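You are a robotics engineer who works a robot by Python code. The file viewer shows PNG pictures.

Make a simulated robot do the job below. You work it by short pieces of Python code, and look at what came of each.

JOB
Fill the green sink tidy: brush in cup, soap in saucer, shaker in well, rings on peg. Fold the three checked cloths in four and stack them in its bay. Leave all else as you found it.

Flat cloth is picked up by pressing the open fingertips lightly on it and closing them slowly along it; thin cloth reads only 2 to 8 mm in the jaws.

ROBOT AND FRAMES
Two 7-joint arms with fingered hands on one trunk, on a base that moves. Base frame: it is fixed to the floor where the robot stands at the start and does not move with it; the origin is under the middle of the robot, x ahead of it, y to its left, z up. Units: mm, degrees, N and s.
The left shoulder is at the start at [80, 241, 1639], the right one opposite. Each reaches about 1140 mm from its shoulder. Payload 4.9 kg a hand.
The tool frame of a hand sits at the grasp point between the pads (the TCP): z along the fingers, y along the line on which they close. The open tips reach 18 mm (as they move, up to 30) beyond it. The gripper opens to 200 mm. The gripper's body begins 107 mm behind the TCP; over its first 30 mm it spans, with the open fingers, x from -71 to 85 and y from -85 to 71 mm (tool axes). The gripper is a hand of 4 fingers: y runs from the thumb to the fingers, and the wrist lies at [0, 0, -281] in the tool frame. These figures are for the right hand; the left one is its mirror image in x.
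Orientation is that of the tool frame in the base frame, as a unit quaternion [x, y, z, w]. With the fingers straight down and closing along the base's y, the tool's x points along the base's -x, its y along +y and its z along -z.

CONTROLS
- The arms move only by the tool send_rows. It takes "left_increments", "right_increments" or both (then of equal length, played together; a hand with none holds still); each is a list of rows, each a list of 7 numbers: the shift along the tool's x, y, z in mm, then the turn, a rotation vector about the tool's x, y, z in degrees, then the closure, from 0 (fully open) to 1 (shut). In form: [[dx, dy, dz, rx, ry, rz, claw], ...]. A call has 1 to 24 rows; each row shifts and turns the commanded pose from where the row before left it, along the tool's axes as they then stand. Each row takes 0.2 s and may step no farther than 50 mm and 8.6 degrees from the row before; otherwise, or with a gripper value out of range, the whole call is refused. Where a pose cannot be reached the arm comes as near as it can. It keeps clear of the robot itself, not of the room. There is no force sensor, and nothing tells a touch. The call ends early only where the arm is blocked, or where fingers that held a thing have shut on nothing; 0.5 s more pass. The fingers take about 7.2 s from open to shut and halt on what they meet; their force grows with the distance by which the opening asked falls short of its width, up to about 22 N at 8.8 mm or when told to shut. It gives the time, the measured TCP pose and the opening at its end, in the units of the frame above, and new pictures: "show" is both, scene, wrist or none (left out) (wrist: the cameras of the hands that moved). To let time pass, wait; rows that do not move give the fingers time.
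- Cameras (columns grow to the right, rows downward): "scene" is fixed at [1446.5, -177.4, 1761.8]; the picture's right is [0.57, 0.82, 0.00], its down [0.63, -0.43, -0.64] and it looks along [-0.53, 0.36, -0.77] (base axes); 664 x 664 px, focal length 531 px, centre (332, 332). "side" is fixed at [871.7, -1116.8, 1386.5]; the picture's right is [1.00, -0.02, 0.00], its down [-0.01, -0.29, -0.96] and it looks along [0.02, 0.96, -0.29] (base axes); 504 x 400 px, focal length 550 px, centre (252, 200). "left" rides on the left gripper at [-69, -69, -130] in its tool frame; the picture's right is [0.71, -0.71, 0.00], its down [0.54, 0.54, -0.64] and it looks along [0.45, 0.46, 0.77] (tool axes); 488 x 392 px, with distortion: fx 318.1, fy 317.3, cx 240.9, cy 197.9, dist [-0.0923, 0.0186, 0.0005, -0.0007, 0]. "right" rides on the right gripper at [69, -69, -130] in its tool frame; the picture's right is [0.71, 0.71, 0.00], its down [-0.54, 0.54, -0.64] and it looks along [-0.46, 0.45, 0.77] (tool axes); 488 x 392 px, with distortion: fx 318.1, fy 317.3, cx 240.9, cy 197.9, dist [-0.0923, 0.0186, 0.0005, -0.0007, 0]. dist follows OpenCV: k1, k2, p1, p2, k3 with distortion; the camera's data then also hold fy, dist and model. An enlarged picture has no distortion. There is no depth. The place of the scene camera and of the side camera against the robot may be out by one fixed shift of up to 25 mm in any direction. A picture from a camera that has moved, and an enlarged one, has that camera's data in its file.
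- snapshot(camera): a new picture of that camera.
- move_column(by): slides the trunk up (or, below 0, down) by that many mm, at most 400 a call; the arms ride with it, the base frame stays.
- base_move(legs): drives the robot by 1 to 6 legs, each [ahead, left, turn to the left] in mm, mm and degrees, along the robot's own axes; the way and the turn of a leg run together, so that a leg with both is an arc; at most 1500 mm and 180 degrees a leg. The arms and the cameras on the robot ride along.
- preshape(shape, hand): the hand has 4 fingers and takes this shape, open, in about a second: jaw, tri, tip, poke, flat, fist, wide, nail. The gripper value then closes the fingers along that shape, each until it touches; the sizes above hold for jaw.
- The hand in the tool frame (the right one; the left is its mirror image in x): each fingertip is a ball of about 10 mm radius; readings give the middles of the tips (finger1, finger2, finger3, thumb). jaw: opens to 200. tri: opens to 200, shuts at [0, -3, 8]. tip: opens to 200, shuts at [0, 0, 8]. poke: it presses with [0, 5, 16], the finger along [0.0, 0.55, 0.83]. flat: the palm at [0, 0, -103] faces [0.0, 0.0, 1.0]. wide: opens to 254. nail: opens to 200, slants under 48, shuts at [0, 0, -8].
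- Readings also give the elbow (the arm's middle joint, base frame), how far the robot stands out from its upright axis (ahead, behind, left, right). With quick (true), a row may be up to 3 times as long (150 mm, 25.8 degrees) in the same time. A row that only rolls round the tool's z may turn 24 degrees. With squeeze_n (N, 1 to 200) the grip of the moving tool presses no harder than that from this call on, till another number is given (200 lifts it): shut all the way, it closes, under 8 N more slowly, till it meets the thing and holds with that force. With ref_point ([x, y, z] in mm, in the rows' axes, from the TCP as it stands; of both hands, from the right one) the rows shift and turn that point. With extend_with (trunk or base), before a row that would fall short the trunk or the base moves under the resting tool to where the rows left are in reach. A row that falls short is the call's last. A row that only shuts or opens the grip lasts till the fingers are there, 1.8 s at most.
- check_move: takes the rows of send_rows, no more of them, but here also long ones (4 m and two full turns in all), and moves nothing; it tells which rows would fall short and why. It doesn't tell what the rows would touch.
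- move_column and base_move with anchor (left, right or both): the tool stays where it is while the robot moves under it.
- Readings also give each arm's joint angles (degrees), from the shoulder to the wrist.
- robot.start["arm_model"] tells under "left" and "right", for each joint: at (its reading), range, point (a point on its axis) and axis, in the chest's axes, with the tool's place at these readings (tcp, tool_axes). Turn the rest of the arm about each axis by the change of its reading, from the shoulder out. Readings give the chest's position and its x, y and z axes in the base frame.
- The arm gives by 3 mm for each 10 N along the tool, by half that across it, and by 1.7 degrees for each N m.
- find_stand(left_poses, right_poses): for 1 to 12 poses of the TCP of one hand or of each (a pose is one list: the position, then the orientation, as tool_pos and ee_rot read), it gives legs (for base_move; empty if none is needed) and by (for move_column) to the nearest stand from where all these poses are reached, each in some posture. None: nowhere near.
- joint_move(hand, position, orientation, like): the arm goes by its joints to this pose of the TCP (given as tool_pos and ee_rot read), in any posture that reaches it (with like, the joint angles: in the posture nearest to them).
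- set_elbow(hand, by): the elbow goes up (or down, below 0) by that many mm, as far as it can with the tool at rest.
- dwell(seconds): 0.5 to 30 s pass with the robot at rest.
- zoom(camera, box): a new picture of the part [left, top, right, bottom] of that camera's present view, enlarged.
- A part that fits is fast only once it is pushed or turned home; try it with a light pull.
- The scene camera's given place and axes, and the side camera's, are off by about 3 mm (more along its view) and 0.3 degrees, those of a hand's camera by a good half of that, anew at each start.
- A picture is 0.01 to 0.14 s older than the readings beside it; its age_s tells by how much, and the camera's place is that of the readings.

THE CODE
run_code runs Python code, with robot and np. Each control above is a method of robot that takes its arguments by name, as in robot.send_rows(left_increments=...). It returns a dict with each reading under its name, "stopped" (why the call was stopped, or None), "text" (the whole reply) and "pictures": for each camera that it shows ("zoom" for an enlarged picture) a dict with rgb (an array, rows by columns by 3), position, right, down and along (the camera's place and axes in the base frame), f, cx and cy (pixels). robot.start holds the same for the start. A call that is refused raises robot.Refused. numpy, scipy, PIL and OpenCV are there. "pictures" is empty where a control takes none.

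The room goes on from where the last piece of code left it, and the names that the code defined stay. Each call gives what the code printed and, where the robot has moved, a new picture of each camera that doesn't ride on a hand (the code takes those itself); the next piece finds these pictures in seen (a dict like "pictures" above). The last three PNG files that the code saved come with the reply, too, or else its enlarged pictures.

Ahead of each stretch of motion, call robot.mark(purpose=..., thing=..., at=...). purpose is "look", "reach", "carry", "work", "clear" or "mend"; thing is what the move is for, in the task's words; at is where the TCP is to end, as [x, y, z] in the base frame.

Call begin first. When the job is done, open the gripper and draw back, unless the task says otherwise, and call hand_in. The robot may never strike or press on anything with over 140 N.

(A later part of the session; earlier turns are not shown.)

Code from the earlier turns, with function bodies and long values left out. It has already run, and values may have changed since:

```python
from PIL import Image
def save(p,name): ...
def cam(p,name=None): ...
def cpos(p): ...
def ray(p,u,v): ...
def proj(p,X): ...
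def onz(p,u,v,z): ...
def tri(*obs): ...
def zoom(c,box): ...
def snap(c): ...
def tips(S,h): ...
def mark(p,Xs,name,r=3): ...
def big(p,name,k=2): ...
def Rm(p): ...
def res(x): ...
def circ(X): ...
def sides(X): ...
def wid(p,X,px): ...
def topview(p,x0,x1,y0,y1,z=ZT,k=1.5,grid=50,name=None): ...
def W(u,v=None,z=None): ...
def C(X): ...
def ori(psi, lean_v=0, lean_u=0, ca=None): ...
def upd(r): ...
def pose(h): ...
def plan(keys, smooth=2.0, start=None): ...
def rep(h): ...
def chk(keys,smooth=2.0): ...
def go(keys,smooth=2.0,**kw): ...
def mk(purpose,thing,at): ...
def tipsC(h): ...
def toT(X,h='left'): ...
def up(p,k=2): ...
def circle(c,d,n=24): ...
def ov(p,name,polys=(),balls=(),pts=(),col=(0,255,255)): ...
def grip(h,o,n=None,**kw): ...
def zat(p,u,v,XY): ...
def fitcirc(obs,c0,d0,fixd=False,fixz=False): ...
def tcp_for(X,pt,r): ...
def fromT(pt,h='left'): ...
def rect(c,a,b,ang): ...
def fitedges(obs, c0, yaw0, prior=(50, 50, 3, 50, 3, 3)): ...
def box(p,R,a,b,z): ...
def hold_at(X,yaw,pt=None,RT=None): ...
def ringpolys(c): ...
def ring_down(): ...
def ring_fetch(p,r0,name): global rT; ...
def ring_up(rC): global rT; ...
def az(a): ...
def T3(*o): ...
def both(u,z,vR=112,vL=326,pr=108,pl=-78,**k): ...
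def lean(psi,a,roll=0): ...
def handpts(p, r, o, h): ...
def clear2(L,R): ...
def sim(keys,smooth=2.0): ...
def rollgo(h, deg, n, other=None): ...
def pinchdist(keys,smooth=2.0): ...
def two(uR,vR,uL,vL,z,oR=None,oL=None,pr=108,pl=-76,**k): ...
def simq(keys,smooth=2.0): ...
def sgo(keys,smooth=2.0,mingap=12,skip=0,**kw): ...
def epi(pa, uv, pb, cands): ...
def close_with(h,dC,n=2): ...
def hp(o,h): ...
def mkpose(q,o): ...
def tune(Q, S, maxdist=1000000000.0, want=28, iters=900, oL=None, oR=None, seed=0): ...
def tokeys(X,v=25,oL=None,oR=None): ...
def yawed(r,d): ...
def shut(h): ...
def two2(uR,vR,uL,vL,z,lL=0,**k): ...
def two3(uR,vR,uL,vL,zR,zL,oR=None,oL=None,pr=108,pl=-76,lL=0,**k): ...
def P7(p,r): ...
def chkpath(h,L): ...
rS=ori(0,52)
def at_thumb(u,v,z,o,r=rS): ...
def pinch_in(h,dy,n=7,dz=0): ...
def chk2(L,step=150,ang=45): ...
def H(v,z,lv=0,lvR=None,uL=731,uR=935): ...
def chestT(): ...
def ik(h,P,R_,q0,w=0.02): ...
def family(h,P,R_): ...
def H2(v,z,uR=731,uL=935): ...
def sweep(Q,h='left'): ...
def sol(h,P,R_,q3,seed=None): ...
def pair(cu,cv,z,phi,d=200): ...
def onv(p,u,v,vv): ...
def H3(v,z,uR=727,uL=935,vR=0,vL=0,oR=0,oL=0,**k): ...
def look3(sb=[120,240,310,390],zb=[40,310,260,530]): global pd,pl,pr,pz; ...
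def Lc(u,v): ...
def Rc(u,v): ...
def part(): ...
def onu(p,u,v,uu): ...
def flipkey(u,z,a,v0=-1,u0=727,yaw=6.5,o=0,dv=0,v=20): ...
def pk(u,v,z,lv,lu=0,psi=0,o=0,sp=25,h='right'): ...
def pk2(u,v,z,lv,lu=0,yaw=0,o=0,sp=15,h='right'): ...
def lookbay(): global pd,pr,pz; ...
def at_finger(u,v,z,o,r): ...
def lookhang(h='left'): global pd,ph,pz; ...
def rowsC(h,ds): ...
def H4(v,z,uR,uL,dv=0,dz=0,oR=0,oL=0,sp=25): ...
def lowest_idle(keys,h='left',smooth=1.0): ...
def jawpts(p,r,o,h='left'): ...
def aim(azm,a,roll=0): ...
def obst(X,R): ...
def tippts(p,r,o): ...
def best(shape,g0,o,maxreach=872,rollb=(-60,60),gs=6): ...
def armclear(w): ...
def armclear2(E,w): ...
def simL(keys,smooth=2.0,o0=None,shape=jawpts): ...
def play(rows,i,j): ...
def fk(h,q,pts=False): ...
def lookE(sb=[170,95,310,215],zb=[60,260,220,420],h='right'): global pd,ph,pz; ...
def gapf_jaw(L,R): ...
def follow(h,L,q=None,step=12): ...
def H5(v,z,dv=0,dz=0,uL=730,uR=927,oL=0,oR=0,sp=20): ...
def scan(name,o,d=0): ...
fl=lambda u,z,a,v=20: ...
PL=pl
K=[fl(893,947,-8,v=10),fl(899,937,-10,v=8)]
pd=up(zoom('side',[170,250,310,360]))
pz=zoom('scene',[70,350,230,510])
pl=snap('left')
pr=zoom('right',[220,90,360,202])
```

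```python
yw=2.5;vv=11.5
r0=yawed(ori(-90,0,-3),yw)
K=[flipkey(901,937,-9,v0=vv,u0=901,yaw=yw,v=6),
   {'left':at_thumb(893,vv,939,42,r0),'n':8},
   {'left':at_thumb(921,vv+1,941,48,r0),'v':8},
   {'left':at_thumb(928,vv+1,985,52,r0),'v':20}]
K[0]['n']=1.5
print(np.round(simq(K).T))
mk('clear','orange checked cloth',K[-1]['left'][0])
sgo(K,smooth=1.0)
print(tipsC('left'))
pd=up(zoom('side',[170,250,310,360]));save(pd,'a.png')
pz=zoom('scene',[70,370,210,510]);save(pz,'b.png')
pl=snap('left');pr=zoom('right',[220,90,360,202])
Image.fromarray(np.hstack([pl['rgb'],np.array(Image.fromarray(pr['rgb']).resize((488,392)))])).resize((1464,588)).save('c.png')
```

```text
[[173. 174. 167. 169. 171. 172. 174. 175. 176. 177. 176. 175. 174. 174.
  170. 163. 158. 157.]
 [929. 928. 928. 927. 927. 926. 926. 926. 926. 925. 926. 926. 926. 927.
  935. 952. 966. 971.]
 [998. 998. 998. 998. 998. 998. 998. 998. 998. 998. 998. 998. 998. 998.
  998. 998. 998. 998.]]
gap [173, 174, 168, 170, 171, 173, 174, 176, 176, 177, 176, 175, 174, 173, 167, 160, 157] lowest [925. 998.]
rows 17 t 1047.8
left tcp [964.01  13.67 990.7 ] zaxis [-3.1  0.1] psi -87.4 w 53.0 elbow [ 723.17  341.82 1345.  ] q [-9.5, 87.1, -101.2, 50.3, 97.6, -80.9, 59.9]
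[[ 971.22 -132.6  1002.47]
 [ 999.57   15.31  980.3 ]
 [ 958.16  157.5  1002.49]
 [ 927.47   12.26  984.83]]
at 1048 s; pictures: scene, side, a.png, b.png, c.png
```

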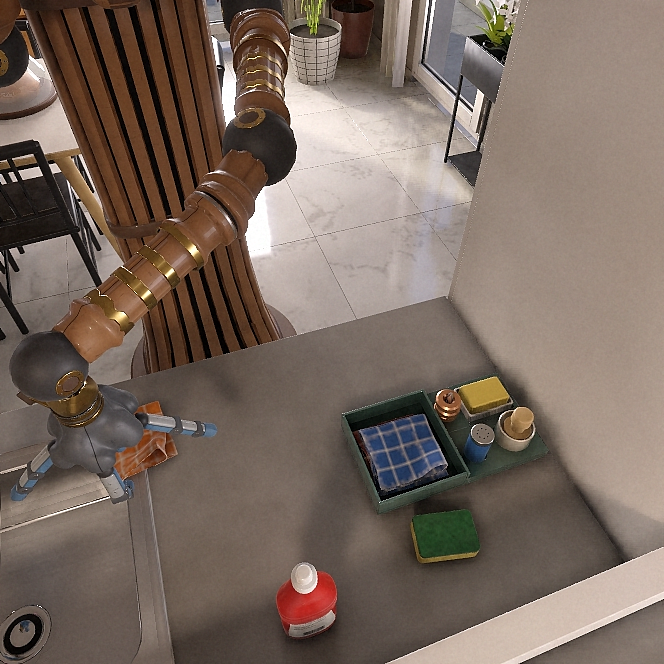

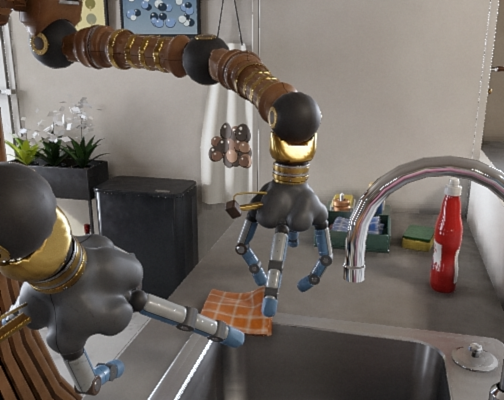

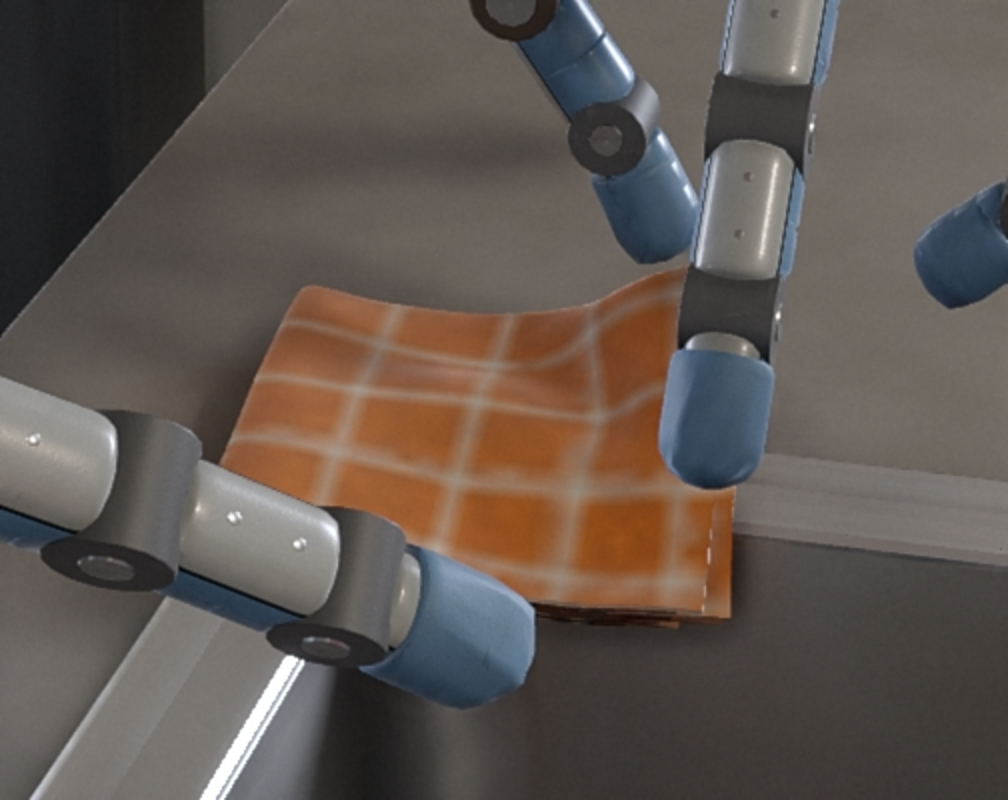

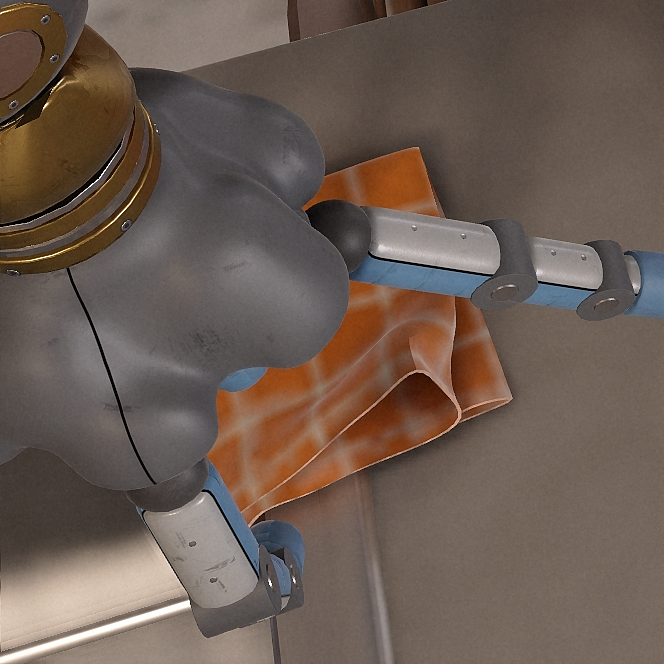

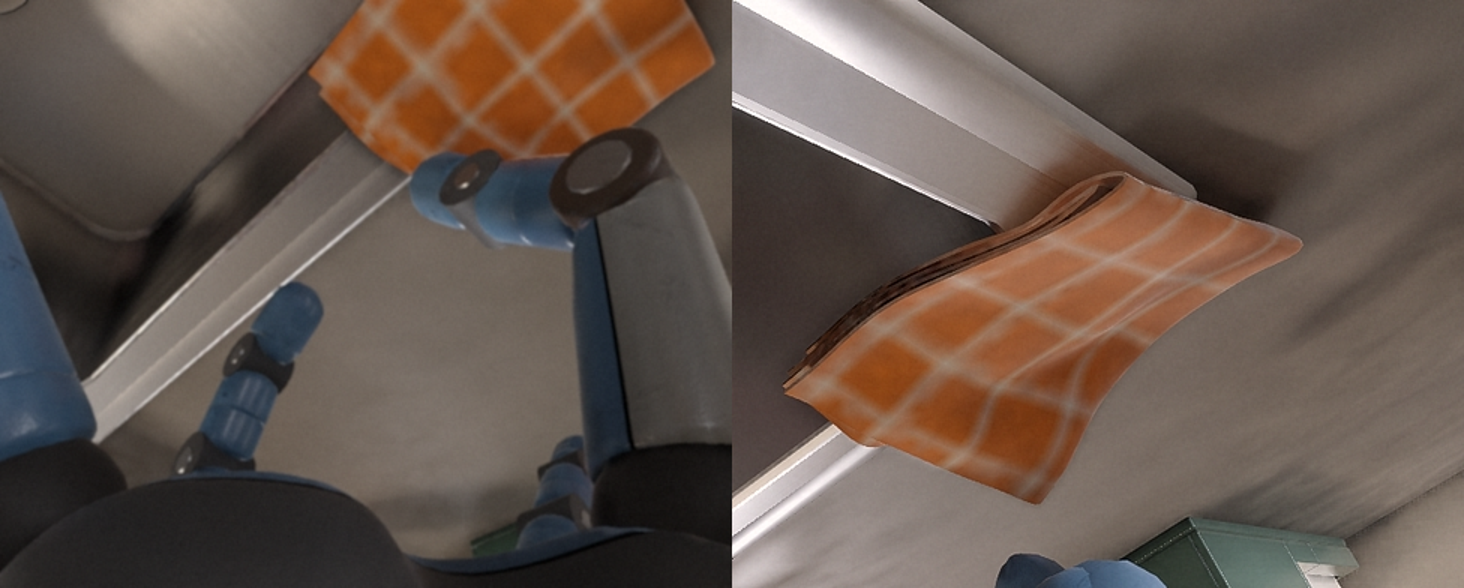

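```python
pz2=zoom('scene',[115,415,195,495]);save(pz2,'a.png')
PR=up(pr);save(PR,'b.png')
for q in [(415,372),(460,412),(330,445),(255,520)]:
    print(q,[np.round(onu(pz,*q,uu)) for uu in (920,930,940)])
for q in [(410,668),(420,640),(330,630),(190,590)]:
    print(q,[np.round(onu(PR,*q,uu)) for uu in (920,930,940)])
```

```text
(415, 372) [array([920.,  61., 935.]), array([930.,  63., 951.]), array([940.,  66., 967.])]
(460, 412) [array([920.,  68., 898.]), array([930.,  71., 915.]), array([940.,  73., 932.])]
(330, 445) [array([920.,  21., 902.]), array([930.,  25., 919.]), array([940.,  28., 936.])]
(255, 520) [array([920., -17., 864.]), array([930., -13., 882.]), array([940.,  -8., 900.])]
(410, 668) [array([920.,  35., 957.]), array([930.,  64., 949.]), array([940.,  93., 941.])]
(420, 640) [array([920.,  52., 948.]), array([930.,  81., 939.]), array([940., 111., 930.])]
(330, 630) [array([920.,  -0., 949.]), array([930.,  26., 941.]), array([940.,  53., 932.])]
(190, 590) [array([920., -60., 945.]), array([930., -37., 936.]), array([940., -14., 927.])]
at 1048 s; pictures: a.png, b.png
```

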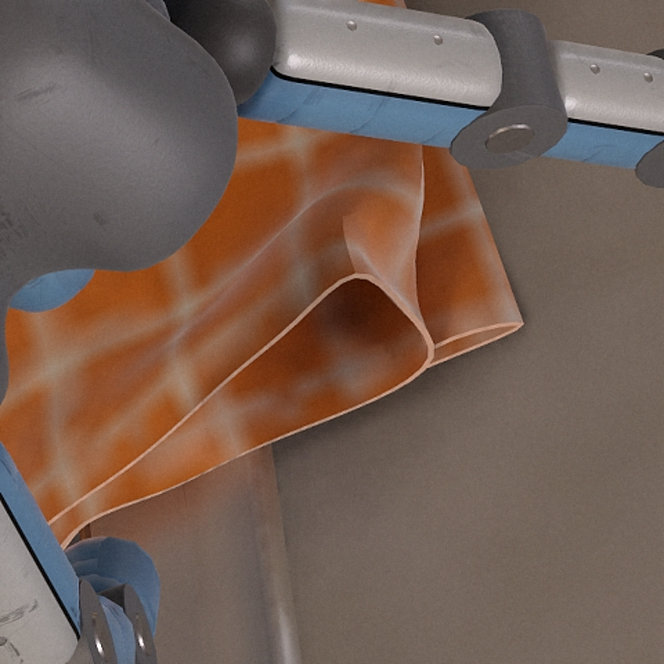

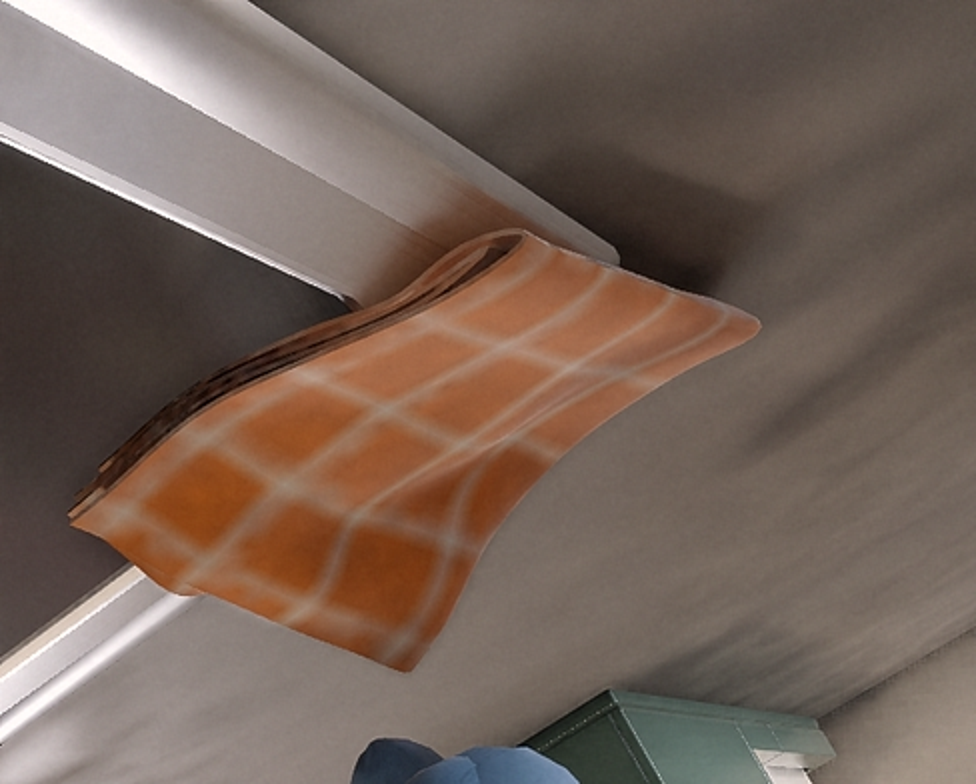

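```python
r1=yawed(ori(-90,0,2),1)
K=[{'left':at_thumb(919,36,962,52,r1),'v':16},
   {'left':at_thumb(918,49,944,52,r1),'v':9},
   {'left':at_thumb(918,56,931.5,52,r1),'v':6},
   {'left':at_thumb(918,70,931,52,r1),'v':6},
   {'left':at_thumb(918,77,946,52,r1),'v':10},
   {'left':(W(945,105,1025),yawed(ori(-90,0,6),-4),52),'v':30}]
print(np.round(simq(K,1.0).T))
mk('work','orange checked cloth',K[3]['left'][0])
sgo(K,smooth=1.0)
print(tipsC('left'))
pd=up(zoom('side',[170,250,310,360]));save(pd,'a.png')
pz=zoom('scene',[70,370,210,510]);save(pz,'b.png')
pl=snap('left');pr=zoom('right',[220,90,360,202])
Image.fromarray(np.hstack([pl['rgb'],np.array(Image.fromarray(pr['rgb']).resize((488,392)))])).resize((1464,588)).save('c.png')
```

```text
[[ 163.  176.  187.  194.  201.  207.  211.  216.  221.  226.  227.  228.
   230.  230.  231.]
 [ 967.  958.  949.  942.  935.  930.  925.  921.  921.  921.  928.  941.
   965.  990. 1003.]
 [ 998.  998.  998.  998.  998.  998.  998.  998.  998.  998.  998.  998.
   998.  998.  998.]]
gap [163, 176, 187, 194, 201, 207, 211, 216, 221, 226, 227, 228, 230, 230, 231] lowest [921. 998.]
rows 15 t 1051.2
left tcp [ 945.54  105.   1025.3 ] zaxis [ 5.9 -0.4] psi -94.2 w 53.0 elbow [ 733.77  476.14 1394.  ] q [7.8, 93.8, -103.8, 80.4, 90.6, -74.4, 66.7]
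[[ 933.67  -40.92 1037.6 ]
 [ 982.23  102.34 1020.57]
 [ 954.81  248.71 1036.47]
 [ 910.45  107.75 1013.81]]
at 1051 s; pictures: scene, side, a.png, b.png, c.png
```

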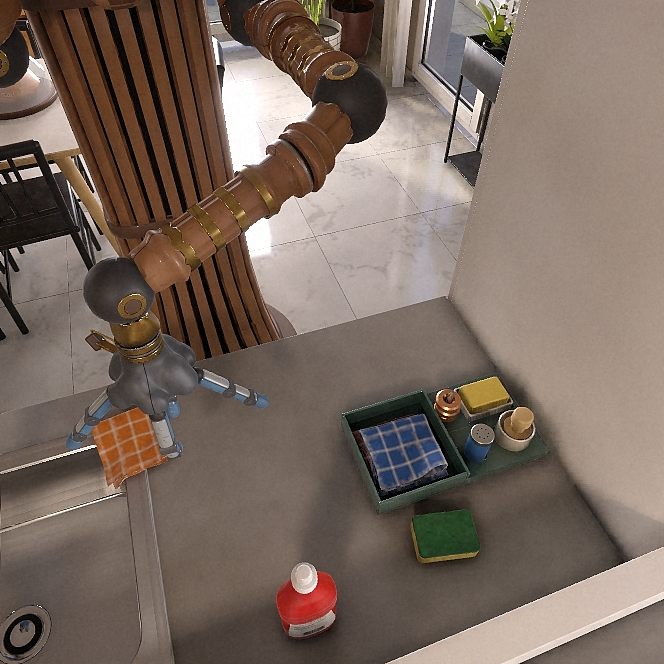

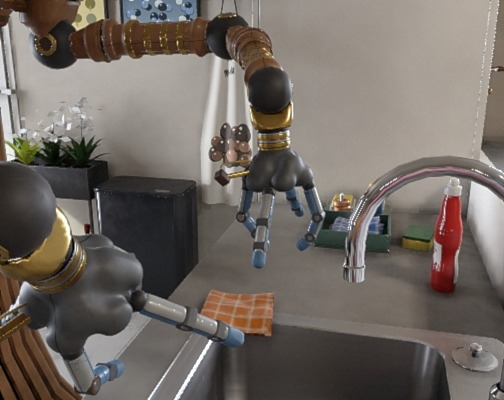

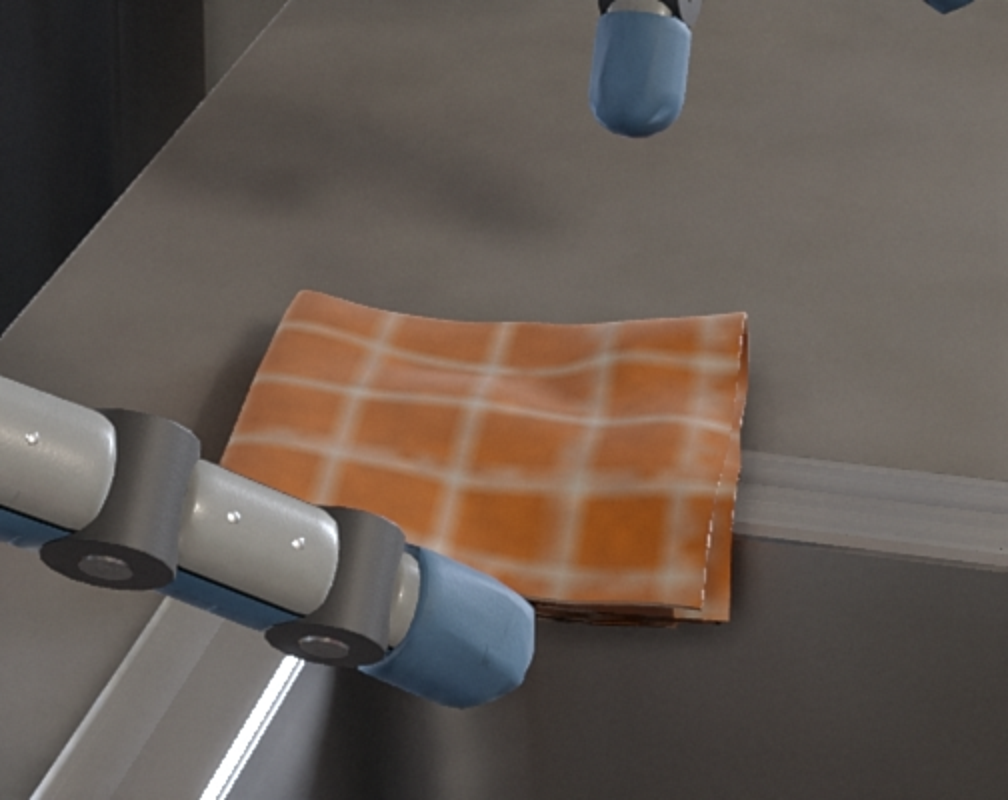

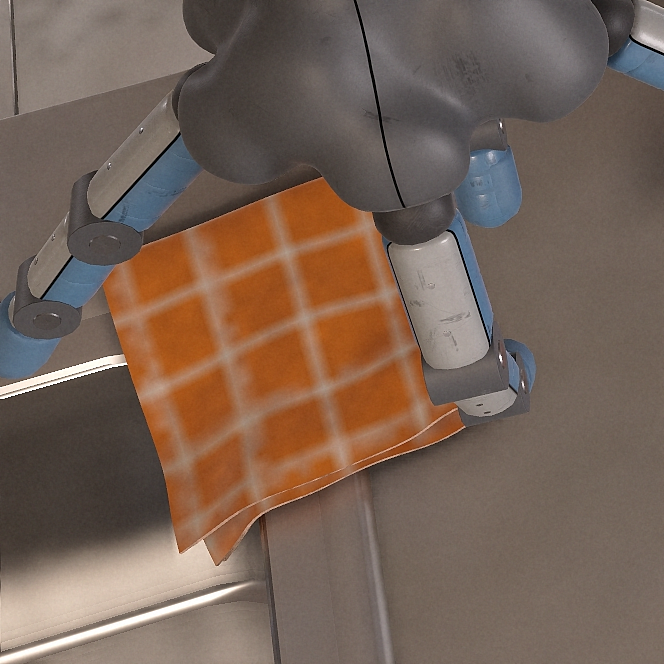

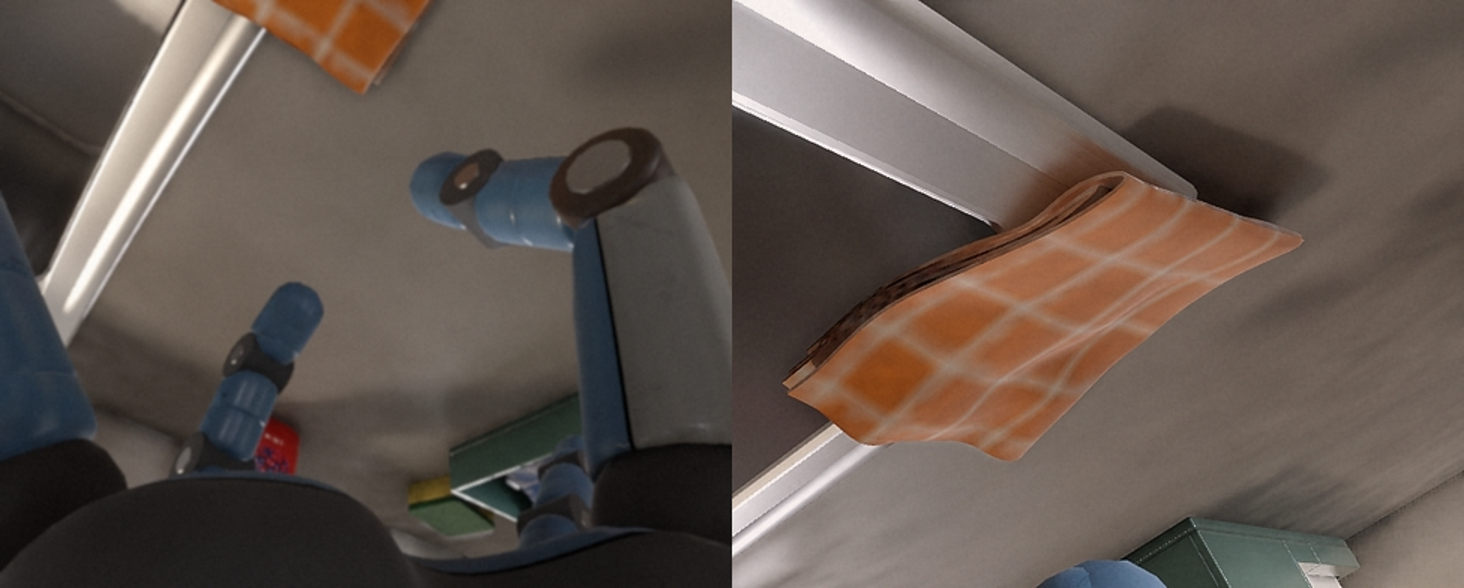

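```python
print('top far corner');T3((pz,180,552),(pd,702,608),(pr,34,255))
print('2nd');T3((pz,219,566),(pd,728,621),(pr,37,262))
print('near open corner');T3((pz,100,268),(pr,262,116))
print('far left');T3((pd,746,313),(pr,189,307),(pl,242,61))
print('near left');T3((pd,303,291),(pr,381,160))
for q in [(176,520),(165,465),(143,395),(122,330)]: print(q,[np.round(C(onz(pz,*q,z))) for z in (905,912,920)])
print(C(W(1069,490,1000)), rS.as_quat(), ori(0,52).as_quat())
```

```text
top far corner
[947.97 -33.71 904.89] [1.4, 2.1, 2.7]
2nd
[953.75 -22.88 899.57] [0.7, 1.4, 1.3]
near open corner
[828.62 -49.53 921.79] [0.2, 0.2]
far left
[934.66  83.97 925.67] [0.5, 3.1, 3.0]
near left
[815.21  74.09 922.54] [0.1, 0.1]
(176, 520) [array([933., -34., 905.]), array([937., -32., 912.]), array([942., -30., 920.])]
(165, 465) [array([910., -36., 905.]), array([914., -34., 912.]), array([919., -32., 920.])]
(143, 395) [array([878., -42., 905.]), array([883., -40., 912.]), array([888., -38., 920.])]
(122, 330) [array([847., -48., 905.]), array([852., -46., 912.]), array([857., -44., 920.])]
[1069.  490. 1000.] [0.12 0.89 0.43 0.06] [0.12 0.89 0.43 0.06]
at 1051 s; pictures: none, as the robot has not moved
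```

```python
rB=yawed(rS,5)
K=[{'left':(W(850,230,1090),lean(-84,34),52),'right':(W(862,-240,1012),yawed(rS,2),70),'v':35},
   {'left':(W(770,330,1090),lean(-82,55),52),'right':(W(903,-140,970),yawed(rS,4),80),'v':30},
   {'left':(W(720,390,1090),lean(-80,68),52),'right':at_thumb(914,-76,882,84,rB),'v':16}]
o=simq(K);print(np.round(o.T))
chk2(K)
print(np.round(C(K[-1]['right'][0])))
p,r,_=K[-1]['right'];print(np.round(C(p+r.apply([[-145,0,-11],[145,0,-11],[0,-51.5,7.7],[0,51.5,8.4],[69,-69,-130]]))))
```

```text
[[ 231.  234.  246.  264.  289.  314.  333.  349.  367.  387.  401.  408.
   415.  421.  425.  425.  425.  425.]
 [1007. 1017. 1018. 1014. 1011. 1006.  998.  989.  979.  971.  966.  962.
   959.  956.  953.  951.  949.  949.]
 [ 996.  990.  983.  976.  967.  957.  948.  938.  928.  918.  910.  903.
   897.  890.  883.  876.  872.  870.]]
[2, 3, 4] every row is in reach
[912. -50. 927.]
[[1057.  -46.  934.]
 [ 768.  -72.  934.]
 [ 914.  -76.  882.]
 [ 908.  -12.  963.]
 [ 856. -201.  953.]]
at 1051 s; pictures: scene, side
```

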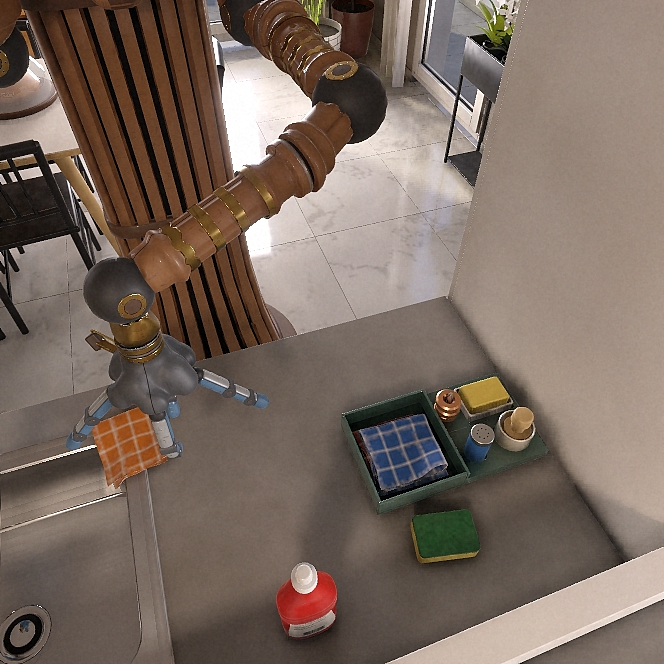

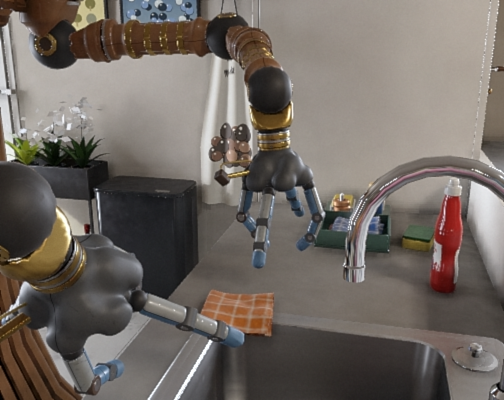

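```python
mk('reach','orange checked cloth',K[-1]['right'][0])
sgo(K)
print(tipsC('right'))
pr=up(snap('right'));save(pr,'a.png')
pz=zoom('scene',[70,370,210,510]);save(pz,'b.png')
pl=up(snap('left'));save(pl,'c.png')
```

```text
gap [231, 234, 246, 264, 289, 314, 333, 349, 367, 387, 401, 408, 415, 421, 425, 425, 425, 425] lowest [949. 870.]
rows 18 t 1055.3
left tcp [ 719.16  390.02 1089.7 ] zaxis [  9.5 -65.7] psi -79.7 w 53.0 elbow [ 299.51  825.65 1143.  ] q [92.2, 59.6, -99.2, 124.8, 115.8, -57.9, 28.4]
right tcp [911.08 -49.59 927.5 ] zaxis [-4.1 51.8] psi 4.9 w 84.2 elbow [ 529.54 -361.25 1157.  ] q [62.7, 60.8, -89.0, 78.0, 113.3, -76.6, -85.9]
[[ 766.12  -73.16  936.17]
 [ 907.79  -10.73  963.81]
 [1057.93  -47.93  935.67]
 [ 913.56  -75.16  881.74]]
at 1055 s; pictures: scene, side, a.png, b.png, c.png
```

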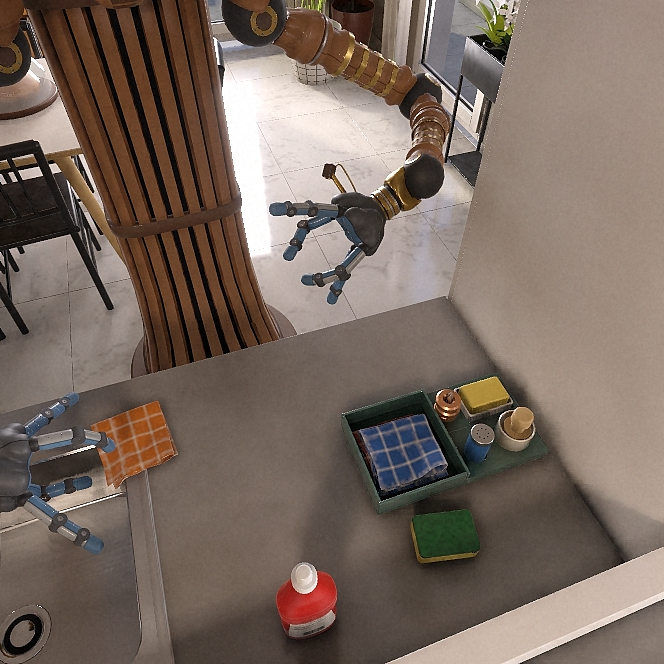

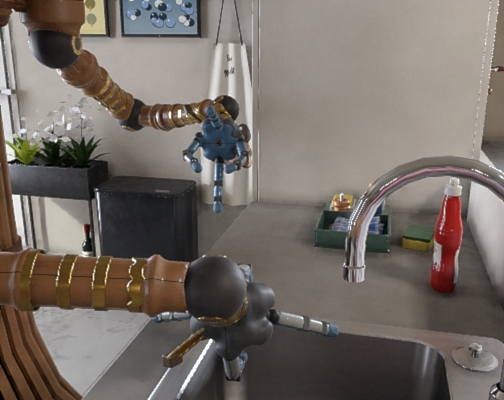

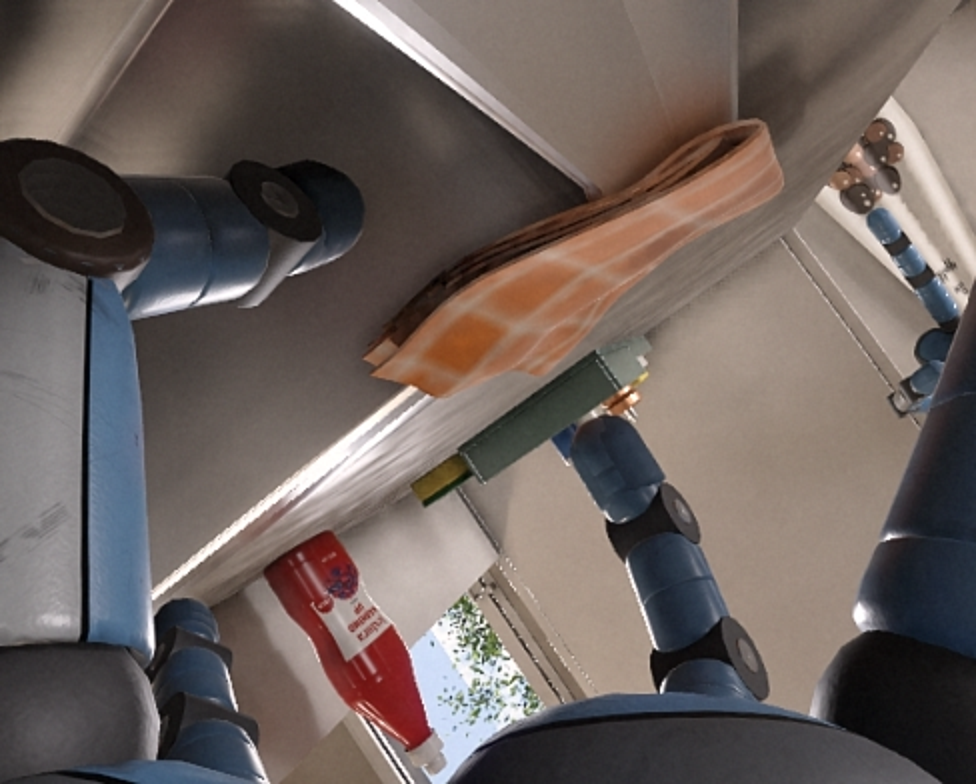

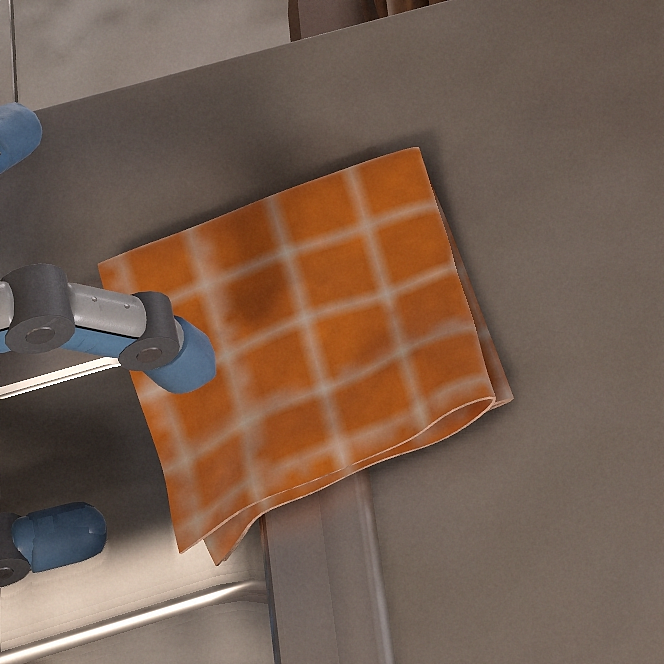

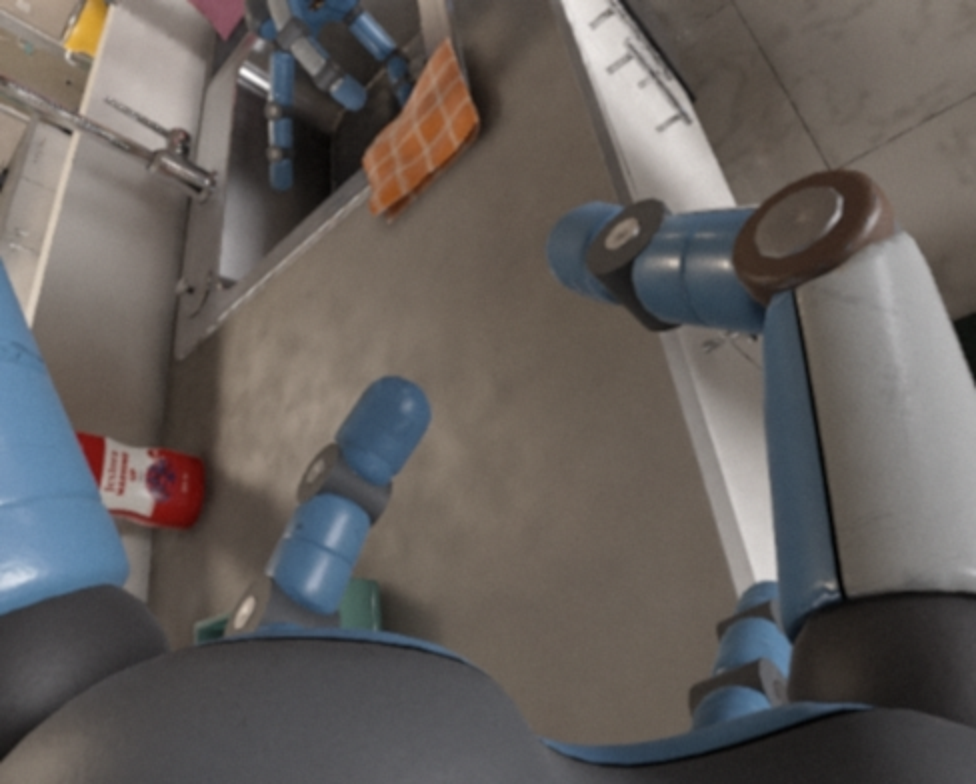

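```python
prz=up(zoom('right',[160,60,320,210]));save(prz,'a.png')
T3((pr,374,376),(pz,180,552));T3((pr,364,357),(pz,219,566))
for q in [(385,325),(410,300),(440,272),(480,248),(520,228),(560,210)]:
    print(q,[np.round(onv(pr,*q,v_)) for v_ in (-22,-28,-34)])
for q in [(405,345),(440,305),(480,275),(520,255),(560,238)]:
    print('top',q,[np.round(onv(pr,*q,v_)) for v_ in (-30,-35,-40)])
print('basin rim',[np.round(C(onz(pr,*q,914))) for q in [(410,388),(300,475),(160,592),(590,195),(520,140),(345,5)]])
```

```text
[948.66 -33.17 907.75] [0.6, 0.6]
[953.47 -22.96 898.03] [0.8, 0.8]
(385, 325) [array([942., -22., 894.]), array([939., -28., 896.]), array([936., -34., 898.])]
(410, 300) [array([930., -22., 893.]), array([928., -28., 895.]), array([925., -34., 897.])]
(440, 272) [array([917., -22., 893.]), array([915., -28., 895.]), array([913., -34., 897.])]
(480, 248) [array([902., -22., 895.]), array([900., -28., 897.]), array([899., -34., 899.])]
(520, 228) [array([889., -22., 898.]), array([888., -28., 900.]), array([887., -34., 902.])]
(560, 210) [array([877., -22., 902.]), array([876., -28., 904.]), array([875., -34., 905.])]
top (405, 345) [array([936., -30., 905.]), array([934., -35., 907.]), array([932., -40., 908.])]
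top (440, 305) [array([920., -30., 903.]), array([918., -35., 904.]), array([916., -40., 906.])]
top (480, 275) [array([905., -30., 904.]), array([903., -35., 905.]), array([902., -40., 907.])]
top (520, 255) [array([892., -30., 907.]), array([891., -35., 908.]), array([890., -40., 909.])]
top (560, 238) [array([880., -30., 910.]), array([879., -35., 911.]), array([879., -40., 913.])]
basin rim [array([950., -17., 914.]), array([1005.,  -19.,  914.]), array([1112.,  -13.,  914.]), array([865., -59., 914.]), array([ 865., -108.,  914.]), array([ 865., -154.,  914.])]
at 1055 s; pictures: a.png
```

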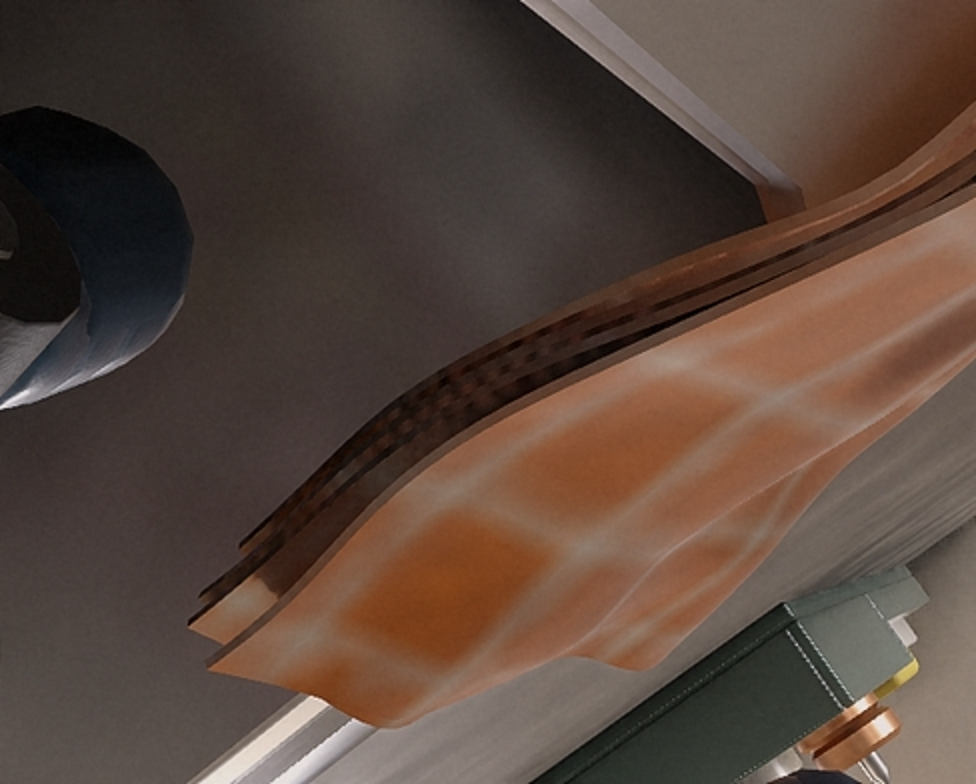

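```python
u_=913
K=[{'right':at_thumb(u_,-48,876,84,rB),'v':14},
   {'right':at_thumb(u_,-18.5,876,84,rB),'v':10},
   {'right':at_thumb(u_,-17.5,890,72,rB),'v':6},
   {'right':at_thumb(u_,-19,904,58,rB),'v':6},
   {'right':at_thumb(u_,-20,916,48,rB),'v':6},
   {'right':at_thumb(u_,-18.5,923,42,rB),'v':6}]
mk('reach','orange checked cloth',K[-1]['right'][0])
sgo(K,smooth=1.0)
print(tipsC('right'))
prz=up(zoom('right',[160,60,340,220]));save(prz,'a.png')
pz=zoom('scene',[70,370,210,510]);save(pz,'b.png')
plz=up(zoom('left',[150,0,260,120]));save(plz,'c.png')
```

```text
gap [419, 408, 397, 389, 380, 376, 377, 378, 381, 383, 386, 388, 390, 389] lowest [948. 864.]
rows 14 t 1058.6
right tcp [911.61  -6.37 952.2 ] zaxis [-3.8 51.7] psi 5.6 w 43.3 elbow [ 538.24 -358.92 1163.  ] q [61.4, 61.6, -89.0, 83.2, 112.5, -73.5, -80.3]
[[ 769.71  -26.55  957.03]
 [ 909.85   16.33  970.57]
 [1058.02   -4.05  961.64]
 [ 913.95  -19.08  924.43]]
at 1059 s; pictures: scene, side, a.png, b.png, c.png
```

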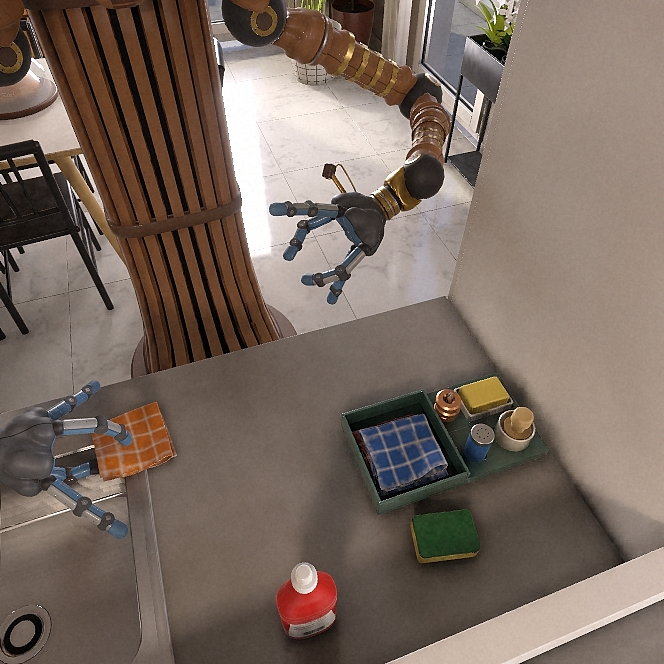

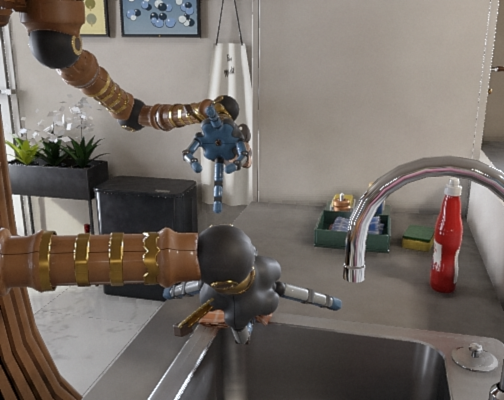

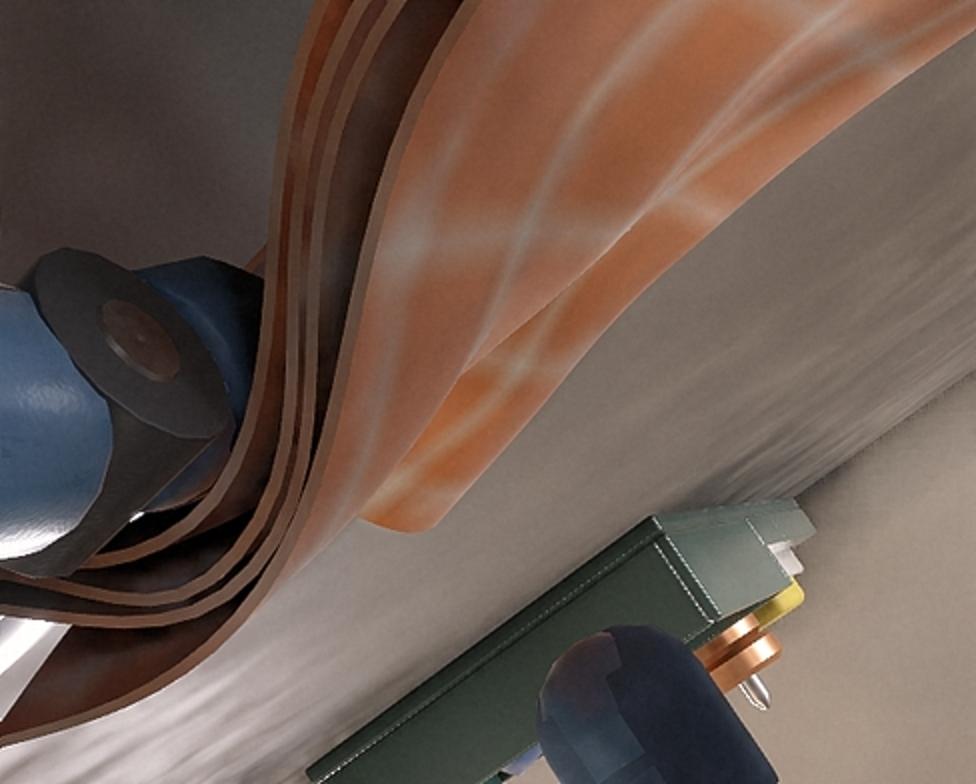

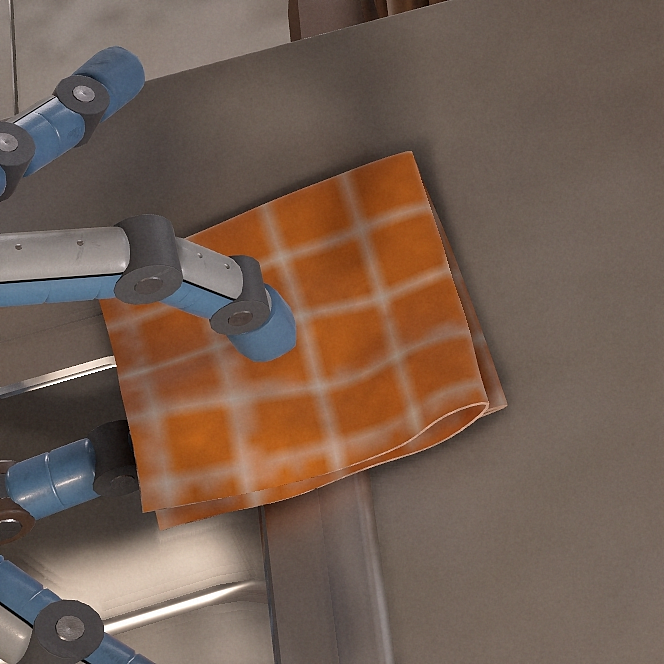

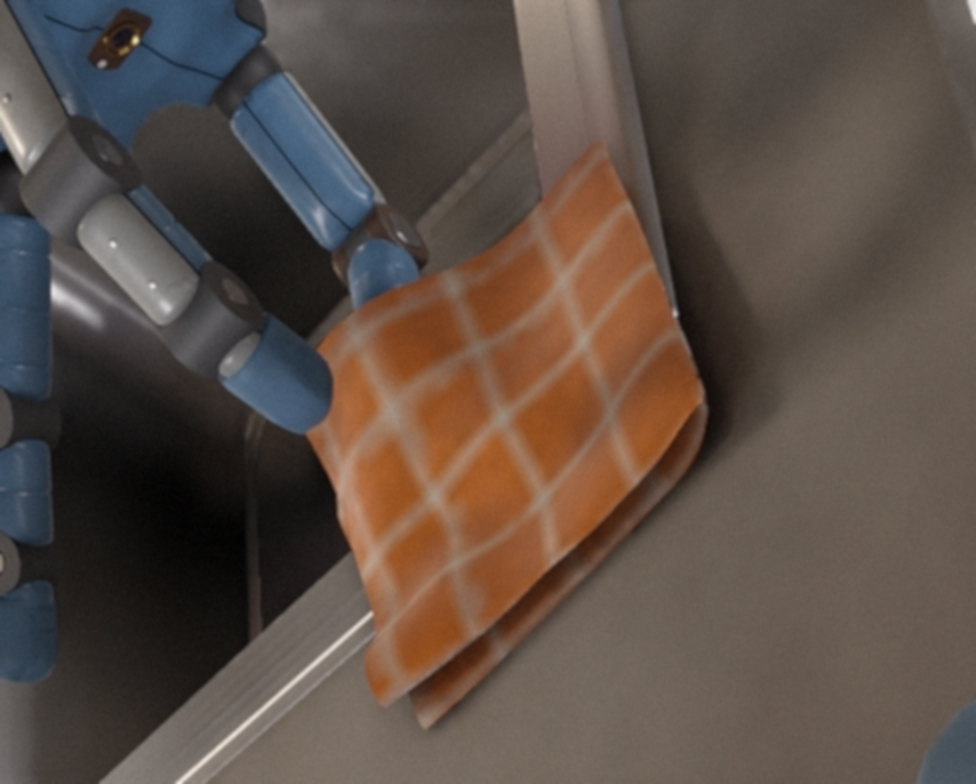

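```python
p,r=pose('right');mk('reach','orange checked cloth',p+r.apply([0,-20,2]))
pinch_in('right',-20,7,2)
print(tipsC('right'))
prz=up(zoom('right',[160,60,340,220]));save(prz,'a.png')
pz=zoom('scene',[70,370,210,510]);save(pz,'b.png')
pb=zoom('scene',[320,370,500,530]);save(pb,'c.png')
```

```text
pinch None 1061.0 0.0 [[137.8, 0.5, -6.2], [0.4, 7.4, 11.8], [-142.3, 0.4, -9.7], [-0.5, -12.8, 10.4]]
right tcp [912.78 -16.52 934.5 ] zaxis [-3.9 51.8] psi 5.5 w 0.0 elbow [ 536.24 -355.32 1155.  ] q [61.4, 60.5, -89.0, 80.8, 112.1, -74.3, -82.7]
[[ 775.92  -33.45  937.99]
 [ 911.14   -2.75  933.08]
 [1055.13  -11.13  941.51]
 [ 913.33  -16.13  918.01]]
at 1061 s; pictures: scene, side, a.png, b.png, c.png
```

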